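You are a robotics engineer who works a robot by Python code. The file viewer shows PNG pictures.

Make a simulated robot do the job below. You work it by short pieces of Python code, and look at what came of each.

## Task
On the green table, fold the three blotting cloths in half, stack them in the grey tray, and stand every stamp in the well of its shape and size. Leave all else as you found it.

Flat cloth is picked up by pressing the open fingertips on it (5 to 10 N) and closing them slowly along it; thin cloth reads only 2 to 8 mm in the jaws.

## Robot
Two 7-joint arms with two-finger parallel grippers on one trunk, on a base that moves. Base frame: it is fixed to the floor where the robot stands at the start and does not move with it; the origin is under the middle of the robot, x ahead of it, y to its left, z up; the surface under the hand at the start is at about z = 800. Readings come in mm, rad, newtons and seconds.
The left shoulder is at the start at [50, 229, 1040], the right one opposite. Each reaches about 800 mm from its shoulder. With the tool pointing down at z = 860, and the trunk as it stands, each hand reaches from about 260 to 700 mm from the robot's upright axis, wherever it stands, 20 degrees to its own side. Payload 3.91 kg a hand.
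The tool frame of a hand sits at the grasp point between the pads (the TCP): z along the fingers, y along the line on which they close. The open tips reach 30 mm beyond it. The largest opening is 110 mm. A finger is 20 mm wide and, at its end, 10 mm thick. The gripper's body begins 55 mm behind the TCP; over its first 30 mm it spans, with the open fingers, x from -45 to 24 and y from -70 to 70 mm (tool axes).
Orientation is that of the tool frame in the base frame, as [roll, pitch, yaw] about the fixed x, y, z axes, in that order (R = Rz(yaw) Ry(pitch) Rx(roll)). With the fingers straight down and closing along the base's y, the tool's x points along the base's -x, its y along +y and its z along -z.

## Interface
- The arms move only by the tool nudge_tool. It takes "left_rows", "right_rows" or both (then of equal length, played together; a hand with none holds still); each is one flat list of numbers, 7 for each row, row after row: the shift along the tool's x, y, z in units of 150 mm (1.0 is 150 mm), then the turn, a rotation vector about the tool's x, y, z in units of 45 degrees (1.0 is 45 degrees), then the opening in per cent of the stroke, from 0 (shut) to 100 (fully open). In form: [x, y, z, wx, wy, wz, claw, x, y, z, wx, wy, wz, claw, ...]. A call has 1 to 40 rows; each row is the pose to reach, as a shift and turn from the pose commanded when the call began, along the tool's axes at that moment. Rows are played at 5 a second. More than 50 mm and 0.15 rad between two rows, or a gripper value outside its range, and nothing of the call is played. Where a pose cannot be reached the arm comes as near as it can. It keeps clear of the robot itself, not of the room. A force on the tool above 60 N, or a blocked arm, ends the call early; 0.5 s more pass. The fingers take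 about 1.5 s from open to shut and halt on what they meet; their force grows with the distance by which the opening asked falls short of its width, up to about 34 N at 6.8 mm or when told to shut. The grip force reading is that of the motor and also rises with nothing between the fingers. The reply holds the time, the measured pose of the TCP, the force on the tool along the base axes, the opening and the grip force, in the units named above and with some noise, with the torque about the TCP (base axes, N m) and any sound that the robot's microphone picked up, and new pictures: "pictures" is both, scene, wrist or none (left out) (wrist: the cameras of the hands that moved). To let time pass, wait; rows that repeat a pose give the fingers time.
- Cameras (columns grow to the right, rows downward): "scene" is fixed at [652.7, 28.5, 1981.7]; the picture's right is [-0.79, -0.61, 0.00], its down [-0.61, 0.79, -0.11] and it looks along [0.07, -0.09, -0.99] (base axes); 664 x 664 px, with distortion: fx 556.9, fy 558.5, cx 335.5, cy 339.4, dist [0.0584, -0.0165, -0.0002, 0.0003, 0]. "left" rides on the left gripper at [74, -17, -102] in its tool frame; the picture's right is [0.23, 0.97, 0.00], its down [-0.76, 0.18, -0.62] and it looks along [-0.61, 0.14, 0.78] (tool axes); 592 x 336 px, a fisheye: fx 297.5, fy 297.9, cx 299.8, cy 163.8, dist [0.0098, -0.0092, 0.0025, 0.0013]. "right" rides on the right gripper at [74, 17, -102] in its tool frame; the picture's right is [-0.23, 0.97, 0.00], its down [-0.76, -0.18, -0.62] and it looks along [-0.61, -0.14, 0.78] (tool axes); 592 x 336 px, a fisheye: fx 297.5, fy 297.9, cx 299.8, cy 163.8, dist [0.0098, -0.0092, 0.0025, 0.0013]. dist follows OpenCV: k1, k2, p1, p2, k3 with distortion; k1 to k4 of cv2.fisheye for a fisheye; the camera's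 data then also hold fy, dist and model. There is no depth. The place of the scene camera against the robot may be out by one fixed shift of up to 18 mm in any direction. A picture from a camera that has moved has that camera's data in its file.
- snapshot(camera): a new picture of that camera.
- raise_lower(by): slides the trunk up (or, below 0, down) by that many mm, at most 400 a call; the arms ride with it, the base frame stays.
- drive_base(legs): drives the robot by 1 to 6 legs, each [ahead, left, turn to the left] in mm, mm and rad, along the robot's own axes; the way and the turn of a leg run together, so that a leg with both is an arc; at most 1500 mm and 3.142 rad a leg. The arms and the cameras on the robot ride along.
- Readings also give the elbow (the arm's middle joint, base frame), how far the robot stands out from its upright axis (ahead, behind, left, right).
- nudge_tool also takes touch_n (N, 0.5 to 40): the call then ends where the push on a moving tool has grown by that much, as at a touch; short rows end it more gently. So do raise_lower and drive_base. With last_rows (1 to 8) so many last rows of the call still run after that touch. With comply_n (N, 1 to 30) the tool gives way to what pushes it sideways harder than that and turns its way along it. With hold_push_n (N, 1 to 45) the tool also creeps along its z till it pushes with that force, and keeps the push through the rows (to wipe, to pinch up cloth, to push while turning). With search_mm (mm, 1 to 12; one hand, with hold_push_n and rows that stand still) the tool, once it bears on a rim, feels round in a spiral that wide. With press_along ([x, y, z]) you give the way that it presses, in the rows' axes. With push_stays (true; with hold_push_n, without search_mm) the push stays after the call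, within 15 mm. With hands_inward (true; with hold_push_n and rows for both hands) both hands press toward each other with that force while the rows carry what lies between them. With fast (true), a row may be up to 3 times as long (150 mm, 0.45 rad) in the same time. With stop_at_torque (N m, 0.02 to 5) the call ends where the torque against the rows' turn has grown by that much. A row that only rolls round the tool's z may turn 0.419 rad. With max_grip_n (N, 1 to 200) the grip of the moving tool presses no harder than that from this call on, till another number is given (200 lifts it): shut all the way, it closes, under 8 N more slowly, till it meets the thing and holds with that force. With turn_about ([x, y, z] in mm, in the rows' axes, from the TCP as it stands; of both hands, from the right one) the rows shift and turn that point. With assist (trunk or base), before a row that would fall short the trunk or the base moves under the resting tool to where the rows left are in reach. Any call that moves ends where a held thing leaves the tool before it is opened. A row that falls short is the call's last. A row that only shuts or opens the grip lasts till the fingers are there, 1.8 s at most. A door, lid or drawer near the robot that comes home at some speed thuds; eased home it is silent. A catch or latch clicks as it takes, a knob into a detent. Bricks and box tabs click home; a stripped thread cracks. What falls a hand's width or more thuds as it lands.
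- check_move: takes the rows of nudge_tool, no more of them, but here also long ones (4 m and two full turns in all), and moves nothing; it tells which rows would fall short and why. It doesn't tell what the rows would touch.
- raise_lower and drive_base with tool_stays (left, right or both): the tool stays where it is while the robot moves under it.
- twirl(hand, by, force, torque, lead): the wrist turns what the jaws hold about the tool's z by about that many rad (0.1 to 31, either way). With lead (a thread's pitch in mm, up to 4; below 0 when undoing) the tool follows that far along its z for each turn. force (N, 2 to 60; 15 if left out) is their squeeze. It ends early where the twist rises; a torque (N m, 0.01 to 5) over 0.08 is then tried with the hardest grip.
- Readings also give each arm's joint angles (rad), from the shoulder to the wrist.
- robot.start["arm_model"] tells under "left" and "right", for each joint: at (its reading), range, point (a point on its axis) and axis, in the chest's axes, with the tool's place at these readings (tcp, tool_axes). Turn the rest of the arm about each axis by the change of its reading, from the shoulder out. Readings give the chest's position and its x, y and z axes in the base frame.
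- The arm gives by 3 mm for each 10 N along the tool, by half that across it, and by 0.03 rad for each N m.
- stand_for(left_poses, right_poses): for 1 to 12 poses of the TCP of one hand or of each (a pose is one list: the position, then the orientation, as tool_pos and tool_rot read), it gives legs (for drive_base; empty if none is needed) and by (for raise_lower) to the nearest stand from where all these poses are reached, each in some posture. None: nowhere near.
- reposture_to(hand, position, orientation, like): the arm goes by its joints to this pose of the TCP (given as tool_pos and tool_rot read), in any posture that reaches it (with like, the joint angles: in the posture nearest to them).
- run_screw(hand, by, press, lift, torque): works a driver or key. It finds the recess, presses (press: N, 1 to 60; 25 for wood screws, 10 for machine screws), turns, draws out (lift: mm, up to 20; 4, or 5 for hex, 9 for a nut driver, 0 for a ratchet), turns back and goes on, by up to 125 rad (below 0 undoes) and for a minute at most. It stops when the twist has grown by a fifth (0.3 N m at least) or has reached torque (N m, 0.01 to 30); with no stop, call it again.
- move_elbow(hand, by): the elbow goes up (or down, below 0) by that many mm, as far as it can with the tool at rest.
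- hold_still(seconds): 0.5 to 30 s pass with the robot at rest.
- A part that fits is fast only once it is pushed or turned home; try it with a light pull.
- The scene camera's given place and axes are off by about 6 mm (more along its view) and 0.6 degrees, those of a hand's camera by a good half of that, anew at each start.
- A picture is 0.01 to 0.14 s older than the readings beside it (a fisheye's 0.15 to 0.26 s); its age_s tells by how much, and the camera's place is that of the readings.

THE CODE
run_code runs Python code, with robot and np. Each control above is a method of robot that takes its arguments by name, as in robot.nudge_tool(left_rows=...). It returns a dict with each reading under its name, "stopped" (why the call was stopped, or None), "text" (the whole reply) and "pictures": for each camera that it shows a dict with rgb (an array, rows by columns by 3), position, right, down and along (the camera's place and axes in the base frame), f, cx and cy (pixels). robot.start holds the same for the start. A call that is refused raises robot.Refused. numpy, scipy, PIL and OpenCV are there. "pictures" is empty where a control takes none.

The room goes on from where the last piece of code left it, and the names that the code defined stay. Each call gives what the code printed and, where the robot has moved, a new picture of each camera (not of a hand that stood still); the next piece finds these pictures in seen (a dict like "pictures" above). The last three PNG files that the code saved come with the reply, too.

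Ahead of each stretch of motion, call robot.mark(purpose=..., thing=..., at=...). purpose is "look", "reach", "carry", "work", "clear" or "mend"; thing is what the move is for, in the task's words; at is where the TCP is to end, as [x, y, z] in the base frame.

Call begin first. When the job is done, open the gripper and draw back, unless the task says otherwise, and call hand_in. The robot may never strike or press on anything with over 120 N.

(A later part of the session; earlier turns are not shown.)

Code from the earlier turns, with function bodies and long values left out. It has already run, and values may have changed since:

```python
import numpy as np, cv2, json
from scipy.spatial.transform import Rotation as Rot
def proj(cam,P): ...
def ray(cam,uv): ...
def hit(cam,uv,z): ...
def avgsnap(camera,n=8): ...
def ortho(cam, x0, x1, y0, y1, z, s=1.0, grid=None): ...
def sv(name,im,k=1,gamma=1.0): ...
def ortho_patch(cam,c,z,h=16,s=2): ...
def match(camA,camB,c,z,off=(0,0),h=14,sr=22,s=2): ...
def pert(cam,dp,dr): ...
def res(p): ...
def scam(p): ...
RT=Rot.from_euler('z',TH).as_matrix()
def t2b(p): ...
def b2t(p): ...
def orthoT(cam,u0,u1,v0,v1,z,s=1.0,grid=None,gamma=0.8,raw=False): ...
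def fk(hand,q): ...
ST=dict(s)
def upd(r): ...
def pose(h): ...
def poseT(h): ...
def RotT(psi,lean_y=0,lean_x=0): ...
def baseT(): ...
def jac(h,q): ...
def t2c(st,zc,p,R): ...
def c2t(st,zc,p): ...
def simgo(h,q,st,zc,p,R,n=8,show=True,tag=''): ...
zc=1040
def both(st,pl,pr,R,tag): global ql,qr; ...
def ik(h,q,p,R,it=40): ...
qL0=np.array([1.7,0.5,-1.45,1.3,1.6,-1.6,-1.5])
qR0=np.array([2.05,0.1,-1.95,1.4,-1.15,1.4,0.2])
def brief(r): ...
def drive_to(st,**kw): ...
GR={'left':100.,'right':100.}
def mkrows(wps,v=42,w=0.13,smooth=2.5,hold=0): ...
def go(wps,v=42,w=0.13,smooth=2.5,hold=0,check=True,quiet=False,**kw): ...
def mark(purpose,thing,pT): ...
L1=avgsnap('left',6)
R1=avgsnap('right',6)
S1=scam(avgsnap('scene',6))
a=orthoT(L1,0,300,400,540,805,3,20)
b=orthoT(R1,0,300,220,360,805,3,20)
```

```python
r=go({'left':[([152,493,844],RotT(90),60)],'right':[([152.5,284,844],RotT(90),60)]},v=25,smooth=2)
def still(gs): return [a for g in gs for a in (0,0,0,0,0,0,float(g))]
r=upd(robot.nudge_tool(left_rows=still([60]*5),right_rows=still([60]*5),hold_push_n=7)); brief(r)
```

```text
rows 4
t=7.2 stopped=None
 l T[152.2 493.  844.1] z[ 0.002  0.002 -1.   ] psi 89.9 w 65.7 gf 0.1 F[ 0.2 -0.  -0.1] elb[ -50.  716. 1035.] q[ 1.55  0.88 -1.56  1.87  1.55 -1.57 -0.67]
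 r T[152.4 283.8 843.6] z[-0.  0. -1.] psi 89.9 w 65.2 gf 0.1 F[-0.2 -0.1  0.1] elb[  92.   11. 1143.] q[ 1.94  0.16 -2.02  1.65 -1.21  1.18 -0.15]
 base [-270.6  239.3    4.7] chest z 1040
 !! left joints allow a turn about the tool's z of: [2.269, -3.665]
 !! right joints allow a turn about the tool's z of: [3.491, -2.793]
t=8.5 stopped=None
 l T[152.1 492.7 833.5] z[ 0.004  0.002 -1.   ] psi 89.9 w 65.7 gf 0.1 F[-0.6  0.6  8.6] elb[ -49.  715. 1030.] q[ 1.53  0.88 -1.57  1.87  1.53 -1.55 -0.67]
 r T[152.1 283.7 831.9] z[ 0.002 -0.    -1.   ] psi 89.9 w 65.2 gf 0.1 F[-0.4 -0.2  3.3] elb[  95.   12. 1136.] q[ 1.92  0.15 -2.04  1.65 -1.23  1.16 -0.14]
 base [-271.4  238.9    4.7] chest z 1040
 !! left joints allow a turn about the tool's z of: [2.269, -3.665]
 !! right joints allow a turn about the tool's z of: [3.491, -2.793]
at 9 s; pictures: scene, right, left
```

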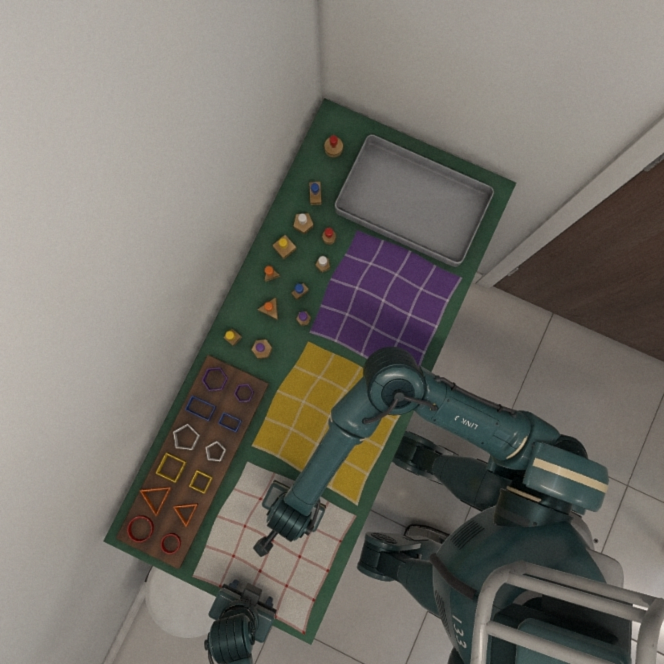

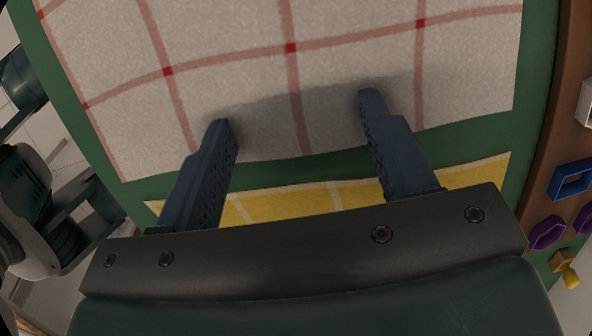

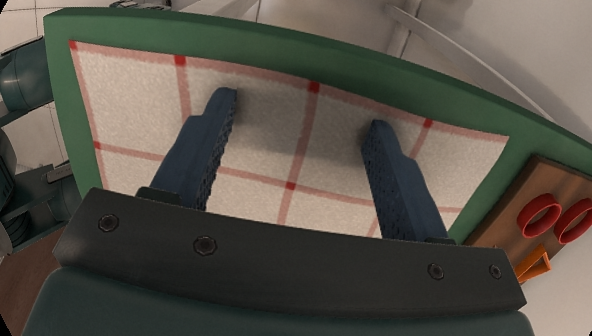

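```python
mark('work','white blotting cloth',[152,388,833])
gs=[60,60,60]+list(np.linspace(55,0,12))+[0,0]
r=upd(robot.nudge_tool(left_rows=still(gs),right_rows=still(gs),hold_push_n=7)); brief(r)
GR['left']=GR['right']=0.
```

```text
t=12.8 stopped=stopped in row 11 (left hand): the held thing left the tool; the commanded pose is now the measured one
 l T[152.9 492.5 833.9] z[ 0.001 -0.002 -1.   ] psi 90.0 w 20.5 gf 0.9 F[ 1.  -0.3  1.7] elb[ -49.  715. 1030.] q[ 1.52  0.88 -1.56  1.87  1.54 -1.55 -0.67]
 r T[151.8 284.9 832. ] z[ 0.004  0.002 -1.   ] psi 89.9 w 20.5 gf 0.0 F[0.5 0.4 1.8] elb[  95.   12. 1136.] q[ 1.92  0.15 -2.04  1.65 -1.23  1.16 -0.13]
 base [-270.9  239.1    4.7] chest z 1039
 !! left joints allow a turn about the tool's z of: [2.269, -3.665]
 !! right joints allow a turn about the tool's z of: [3.491, -2.793]
 !! stopped in row 11 (left hand): the held thing left the tool; the commanded pose is now the measured one
at 13 s; pictures: scene, right, left
```

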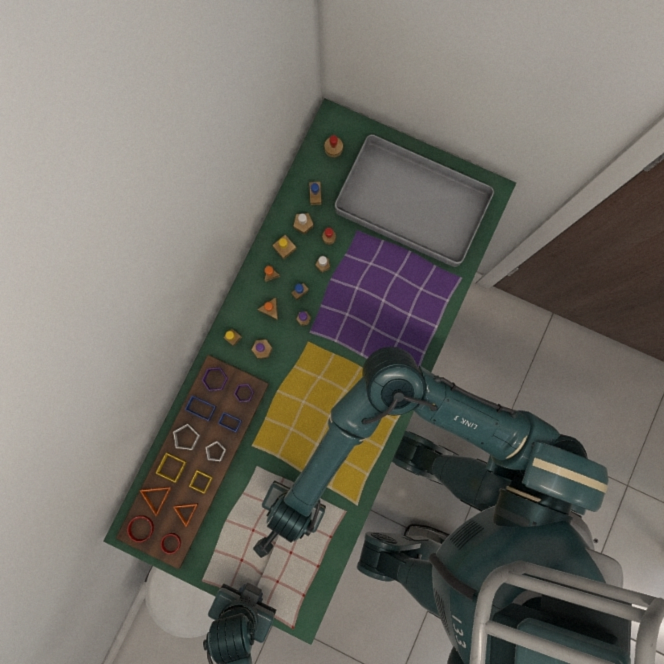

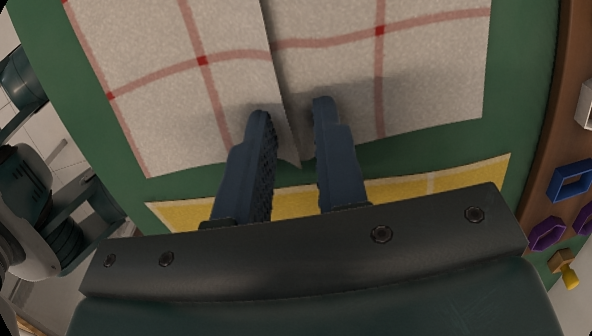

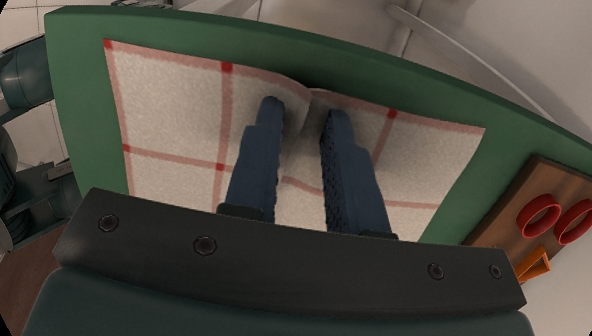

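```python
L2=avgsnap('left',8); R2=avgsnap('right',8); S2=scam(avgsnap('scene',6))
sv('a.png',L2['rgb'][20:240,170:450],5,0.9); sv('b.png',R2['rgb'][0:230,150:430],5,0.9)
sv('c.png',np.hstack([orthoT(L2,0,300,400,540,803,3,20),orthoT(R2,0,300,220,360,803,3,20),orthoT(S2,0,300,230,540,803,3,20)]))
```

```text
at 13 s; pictures: a.png, b.png, c.png
```

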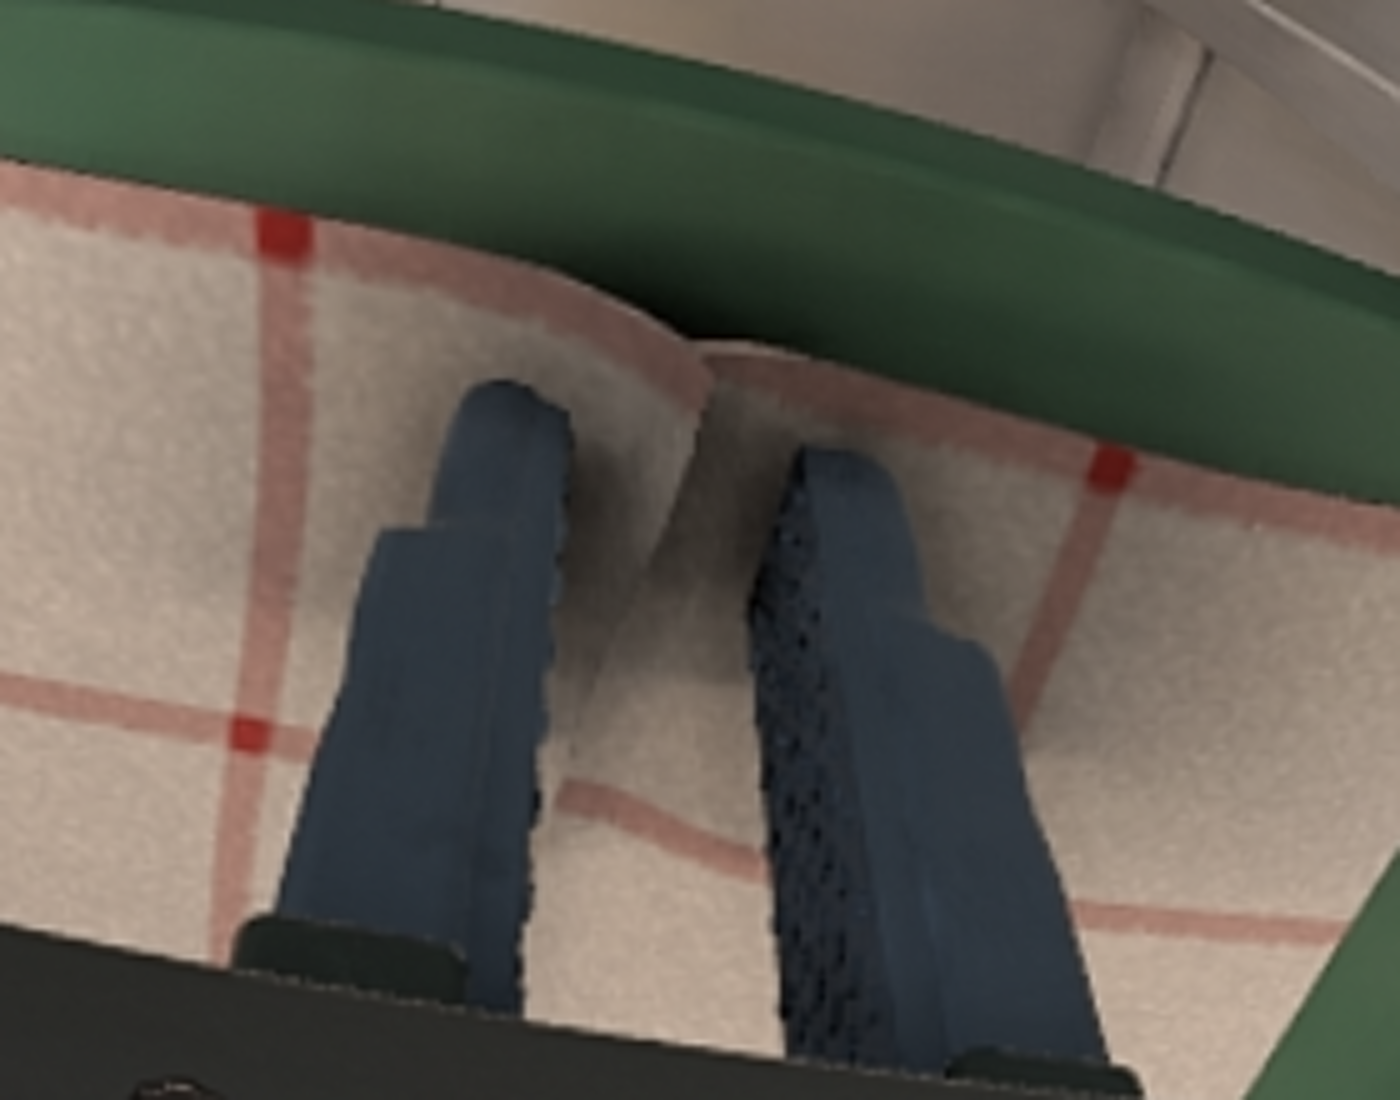

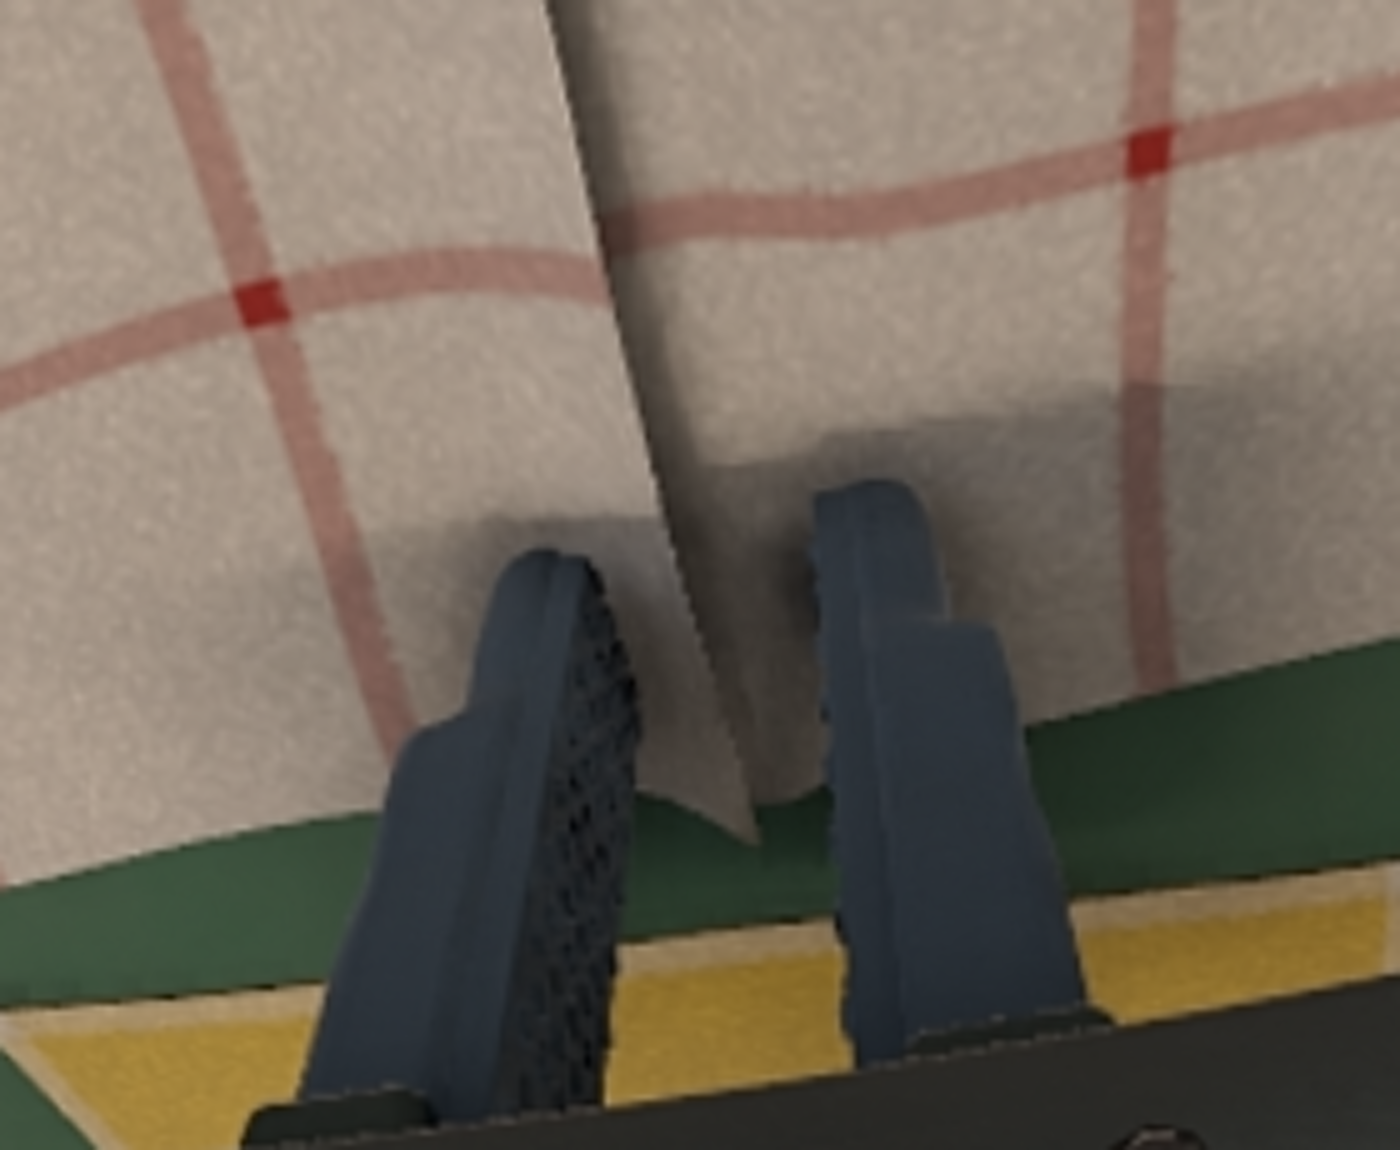

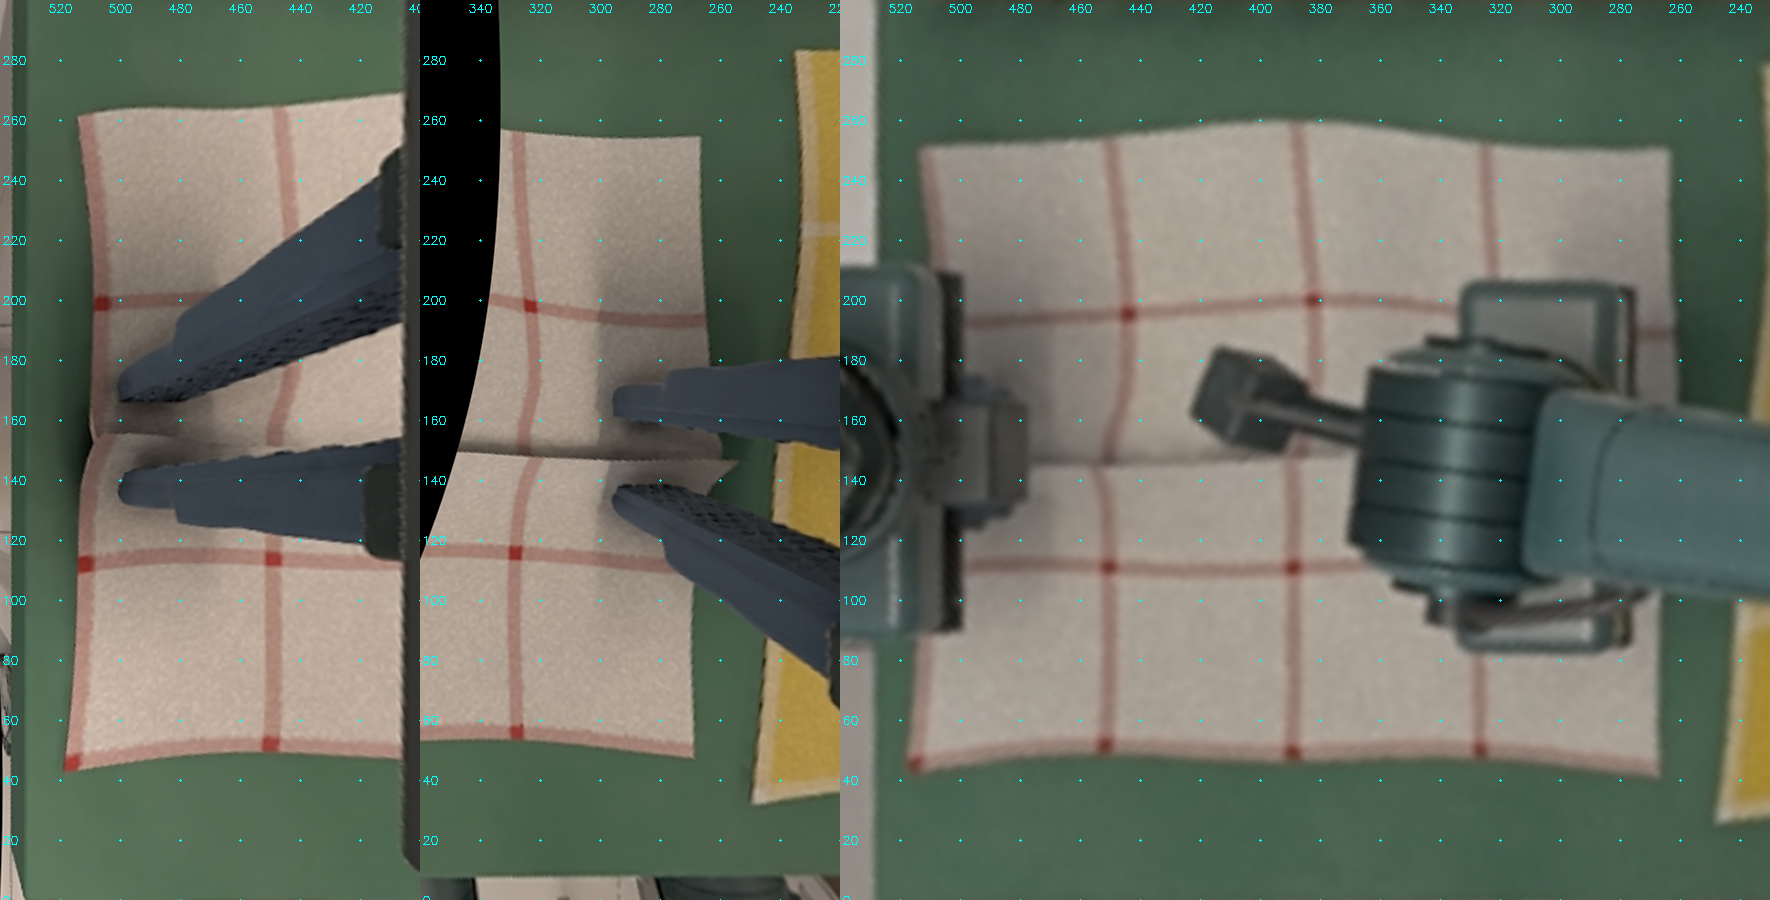

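```python
gs=[18.6,18.6,18.6]+list(np.linspace(14,0,4))+[0,0]
r=upd(robot.nudge_tool(left_rows=still(gs),right_rows=still(gs),hold_push_n=6)); brief(r)
L2=avgsnap('left',6); R2=avgsnap('right',6)
sv('a.png',L2['rgb'][20:240,170:450],4,0.9); sv('b.png',R2['rgb'][0:230,150:430],4,0.9)
```

```text
t=15.1 stopped=stopped in row 6 (left hand): the held thing left the tool; the commanded pose is now the measured one
 l T[151.8 492.  833.5] z[-0.004 -0.003 -1.   ] psi 89.9 w 5.7 gf 0.3 F[-1.2 -1.2  2.7] elb[ -49.  715. 1029.] q[ 1.52  0.88 -1.56  1.87  1.54 -1.55 -0.67]
 r T[150.5 285.7 831.8] z[ 0.007  0.005 -1.   ] psi 90.2 w 5.3 gf 0.1 F[0.4 0.7 2.7] elb[  95.   12. 1136.] q[ 1.92  0.15 -2.04  1.66 -1.24  1.15 -0.13]
 base [-271.   239.     4.7] chest z 1039
 !! left joints allow a turn about the tool's z of: [2.269, -3.665]
 !! right joints allow a turn about the tool's z of: [3.491, -2.793]
 !! stopped in row 6 (left hand): the held thing left the tool; the commanded pose is now the measured one
at 15 s; pictures: scene, right, left, a.png, b.png
```

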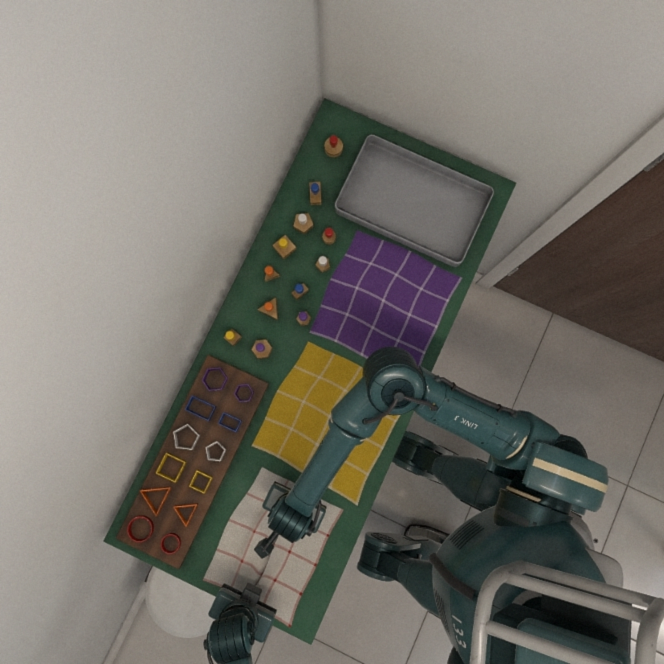

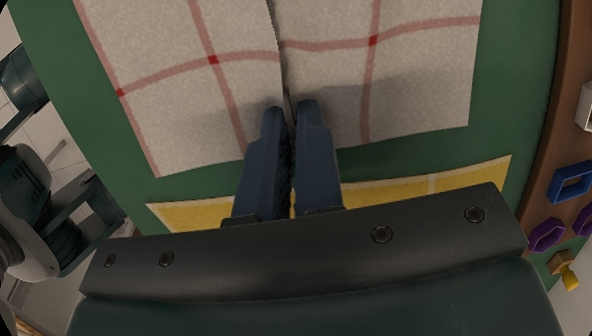

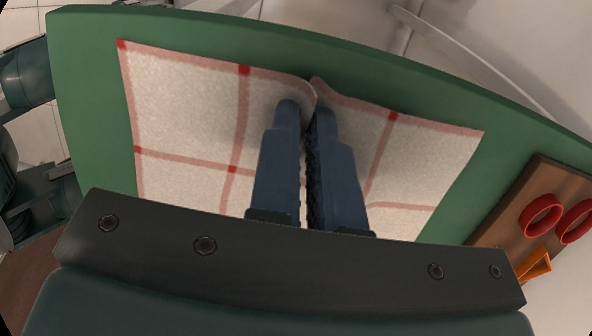

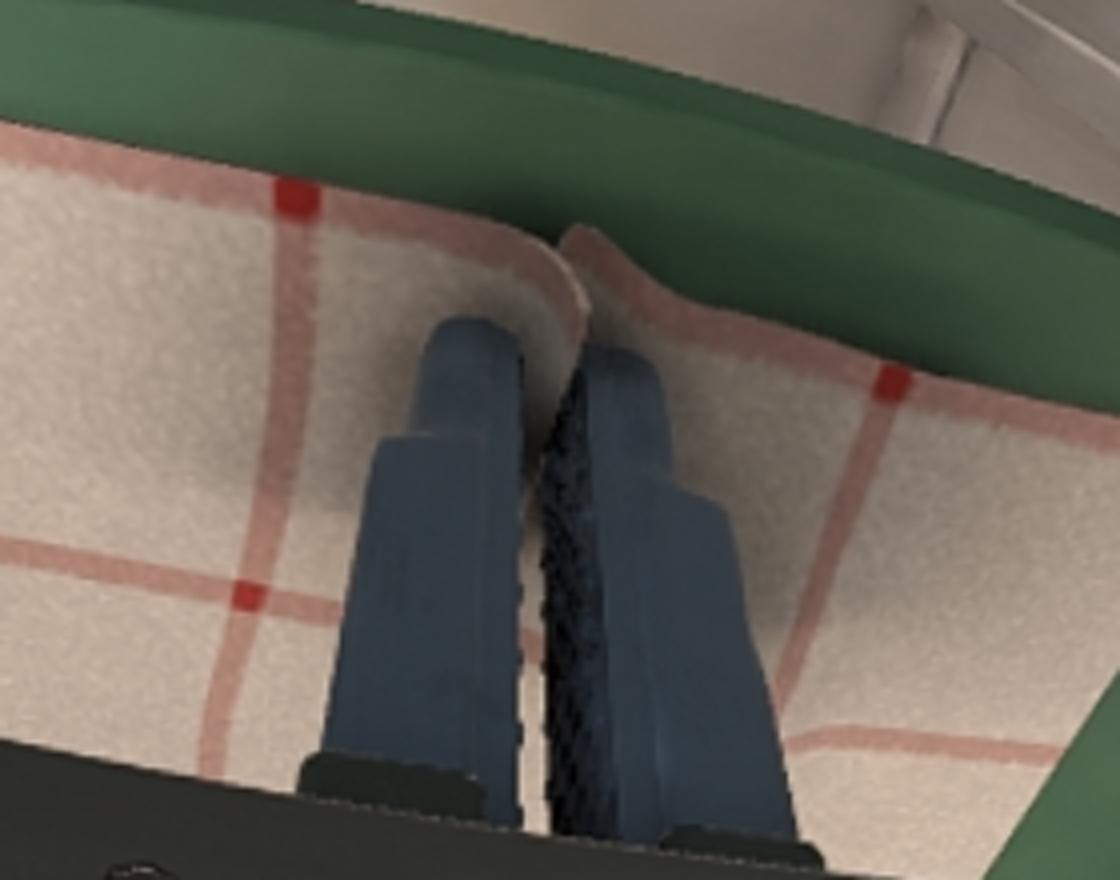

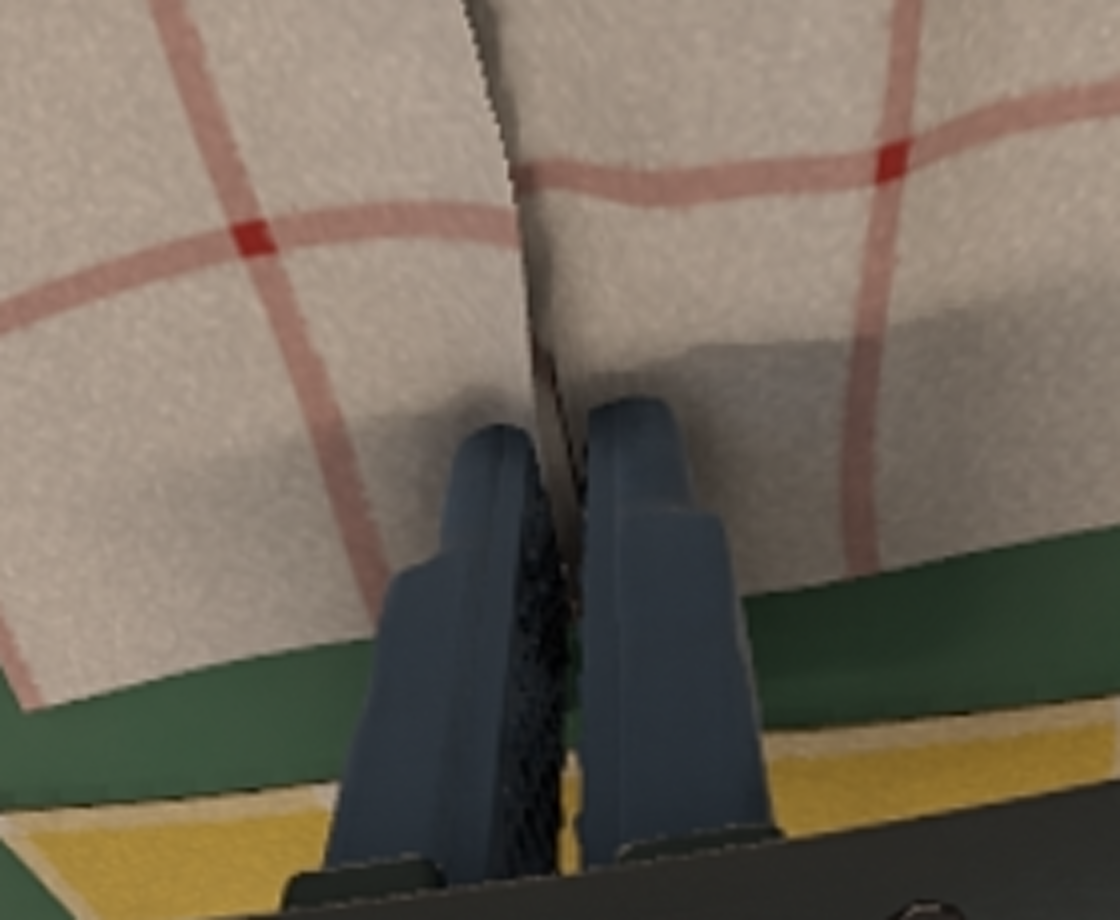

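```python
mark('mend','white blotting cloth',[152,388,833])
gs=[5,5]+list(np.linspace(12,62,9))
r=upd(robot.nudge_tool(left_rows=still(gs),right_rows=still(gs),hold_push_n=6)); brief(r)
GR['left']=GR['right']=62.
L2=avgsnap('left',6); R2=avgsnap('right',6); S2=scam(avgsnap('scene',6))
sv('c.png',np.hstack([orthoT(L2,0,300,400,540,803,3,20),orthoT(R2,0,300,220,360,803,3,20),orthoT(S2,0,300,230,540,803,3,20)]))
```

```text
t=17.7 stopped=None
 l T[151.  492.2 833.5] z[ 0.002 -0.003 -1.   ] psi 89.9 w 67.6 gf 0.1 F[-0.2  0.8  5.5] elb[ -50.  716. 1029.] q[ 1.52  0.88 -1.56  1.87  1.53 -1.55 -0.67]
 r T[151.3 285.3 831.9] z[ 0.007  0.007 -1.   ] psi 90.0 w 68.0 gf 0.0 F[1.4 0.2 7. ] elb[  95.   12. 1136.] q[ 1.92  0.15 -2.04  1.65 -1.24  1.15 -0.13]
 base [-271.4  239.     4.7] chest z 1039
 !! left joints allow a turn about the tool's z of: [2.269, -3.665]
 !! right joints allow a turn about the tool's z of: [3.491, -2.793]
at 18 s; pictures: scene, right, left, c.png
```

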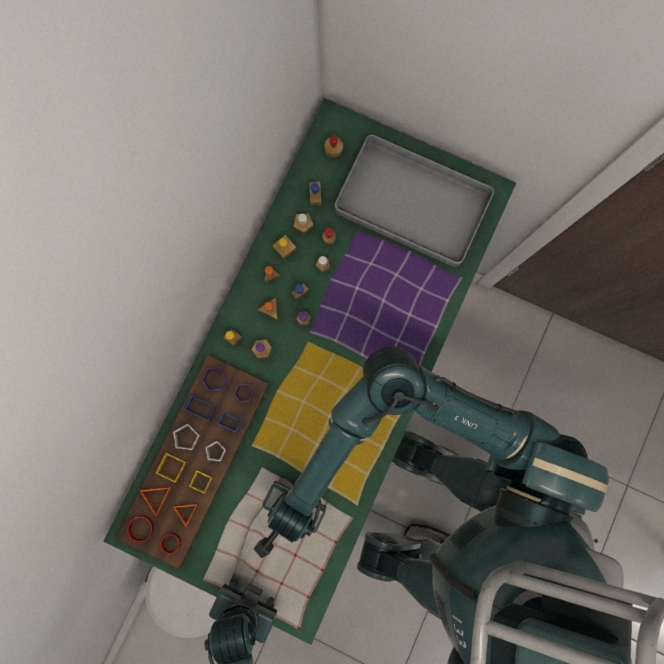

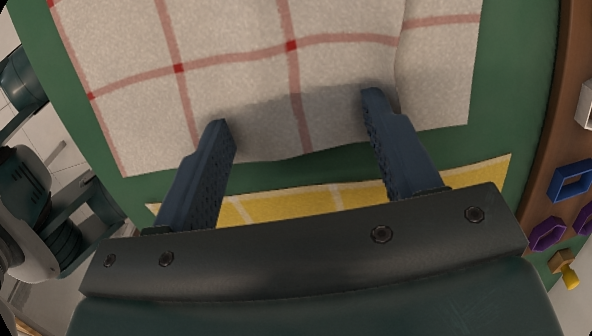

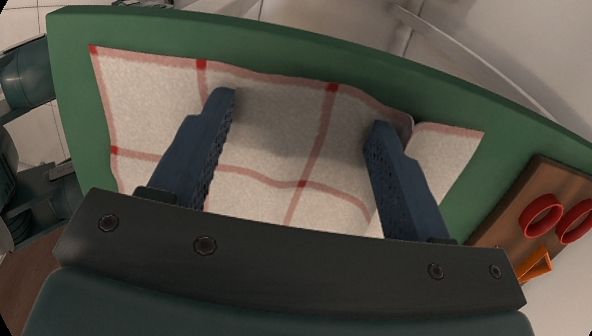

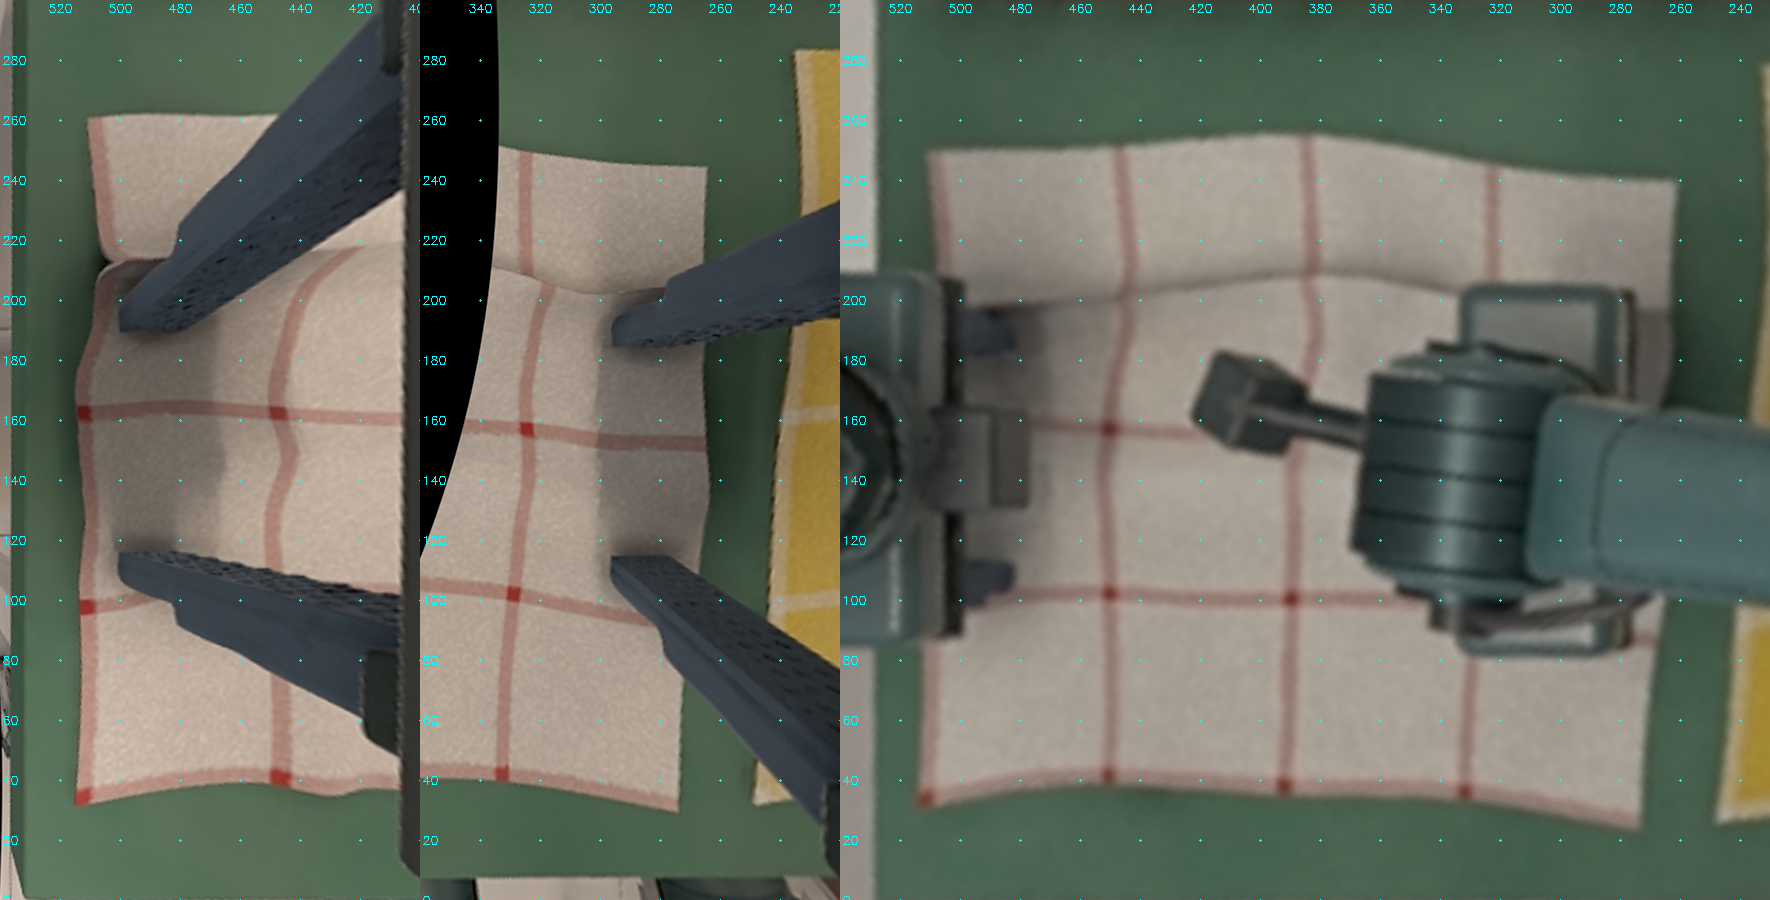

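```python
L2=avgsnap('left',16); R2=avgsnap('right',16)
sv('a.png',L2['rgb'][30:250,70:500],4,1.0); sv('b.png',R2['rgb'][0:200,70:500],4,1.0)
sv('c.png',np.hstack([orthoT(L2,20,270,410,530,805,5,10,1.0),orthoT(R2,20,270,250,360,803,5,10,1.0)]))
```

```text
at 18 s; pictures: a.png, b.png, c.png
```

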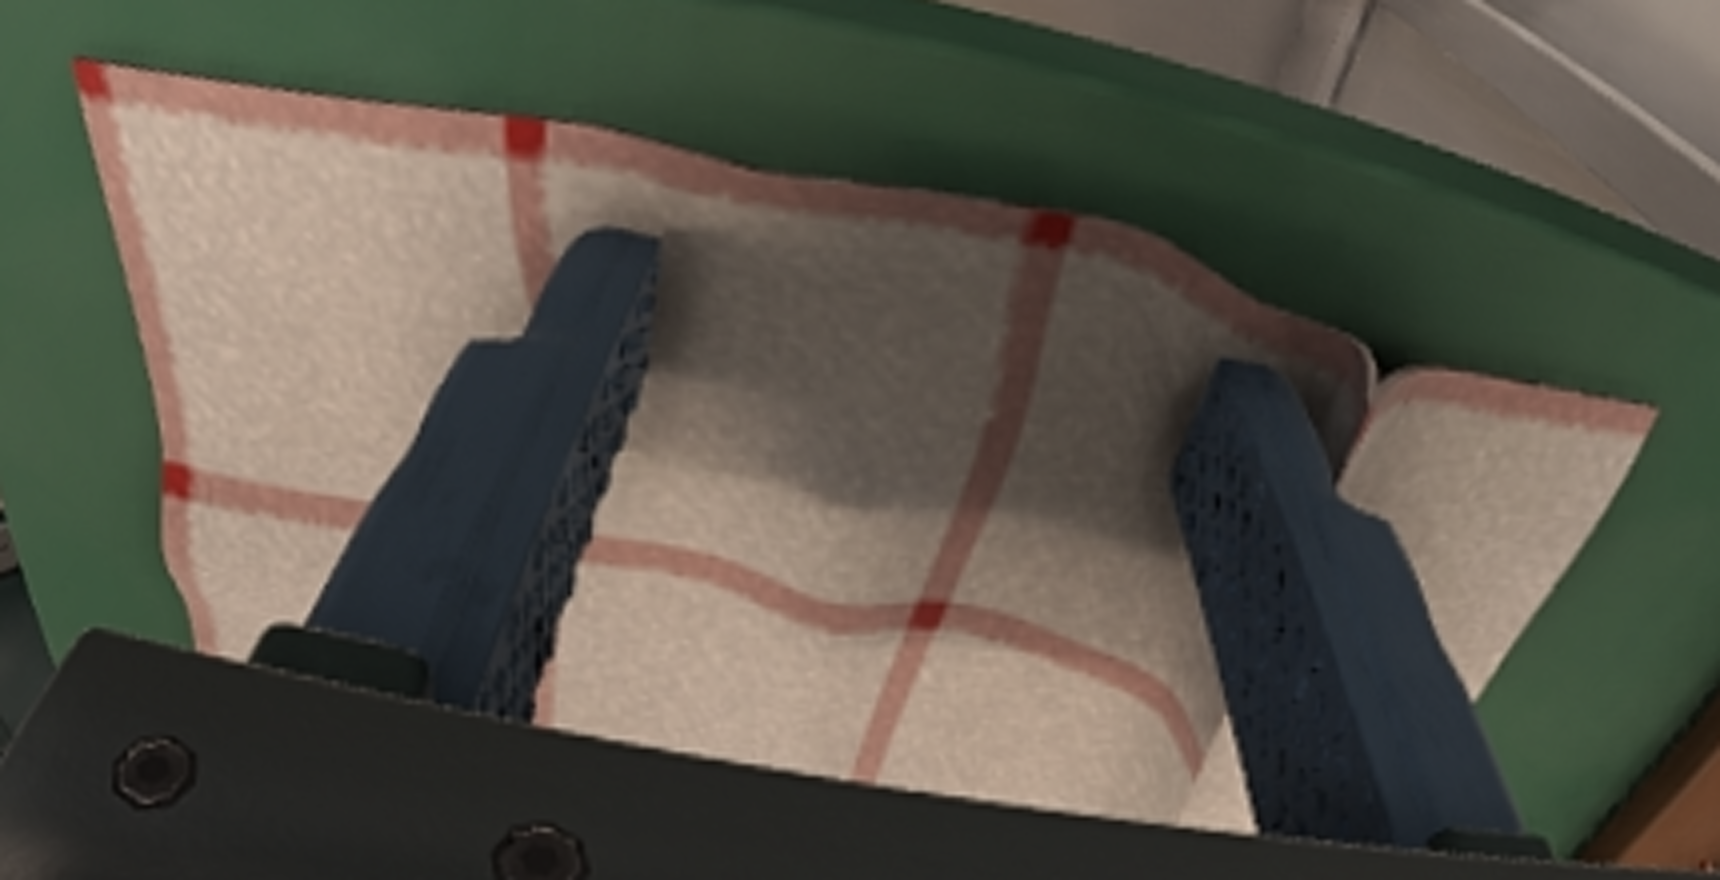

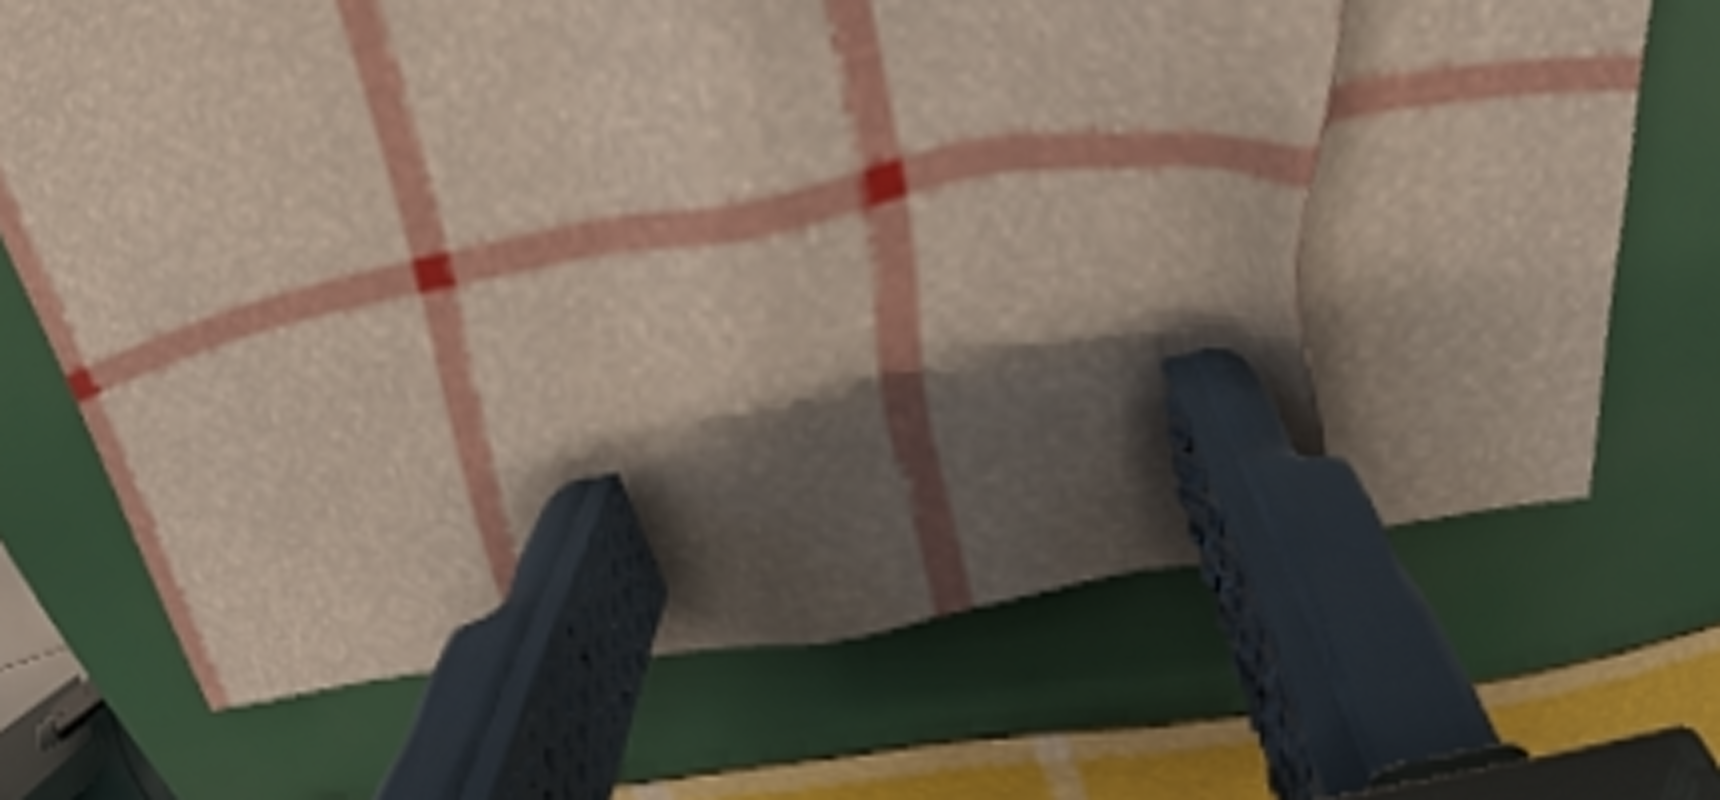

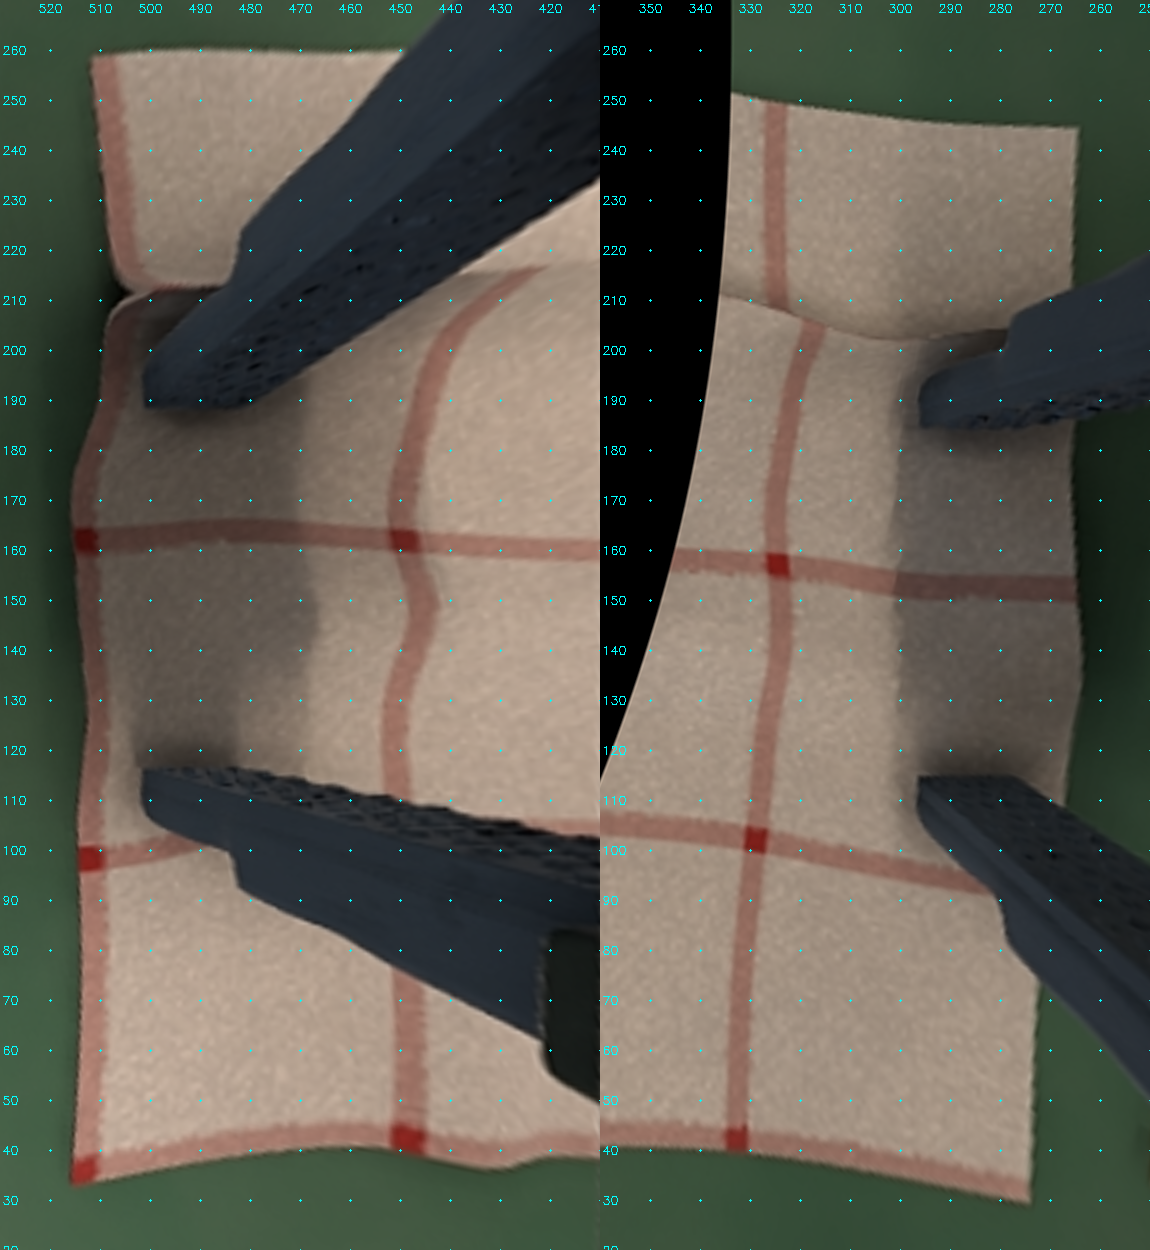

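```python
r=go({'left':[([151,492.5,845],RotT(90),62,15),([167,493,845],RotT(90),29),([167,493,837],RotT(90),29,12)],
      'right':[([151.3,285,844],RotT(90),62,15),([161.4,285,844],RotT(90),29),([161.4,285,836],RotT(90),29,12)]},smooth=1.5)
r=upd(robot.nudge_tool(left_rows=still([29]*5),right_rows=still([29]*5),hold_push_n=7)); brief(r)
L2=avgsnap('left',4); R2=avgsnap('right',4)
sv('c.png',np.hstack([orthoT(L2,100,240,430,530,805,5,10,1.0),orthoT(R2,100,240,250,340,803,5,10,1.0)]))
```

```text
rows 5
t=19.1 stopped=None
 l T[168.7 493.2 834.7] z[-0.006 -0.004 -1.   ] psi 90.0 w 32.1 gf 0.1 F[ 0.1 -0.   0. ] elb[ -41.  709. 1029.] q[ 1.52  0.85 -1.55  1.8   1.54 -1.56 -0.71]
 r T[161.8 284.8 833.3] z[-0.004 -0.005 -1.   ] psi 90.0 w 31.7 gf 0.0 F[-0.1  0.   0.3] elb[  96.   14. 1132.] q[ 1.9   0.15 -2.03  1.6  -1.23  1.18 -0.17]
 base [-270.8  239.1    4.7] chest z 1039
 !! left joints allow a turn about the tool's z of: [2.269, -3.665]
 !! right joints allow a turn about the tool's z of: [3.491, -2.793]
t=20.3 stopped=None
 l T[168.3 493.1 833.5] z[ 0.    -0.002 -1.   ] psi 90.0 w 32.1 gf 0.1 F[-1.2  0.9  7.9] elb[ -41.  709. 1028.] q[ 1.52  0.84 -1.55  1.8   1.53 -1.56 -0.71]
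 r T[161.5 285.8 831.4] z[-0.001 -0.005 -1.   ] psi 89.9 w 31.7 gf 0.0 F[-0.1 -0.3  6.2] elb[  96.   15. 1131.] q[ 1.9   0.14 -2.03  1.6  -1.23  1.18 -0.17]
 base [-271.6  238.7    4.7] chest z 1039
 !! left joints allow a turn about the tool's z of: [2.269, -3.665]
 !! right joints allow a turn about the tool's z of: [3.491, -2.793]
at 20 s; pictures: scene, right, left, c.png
```

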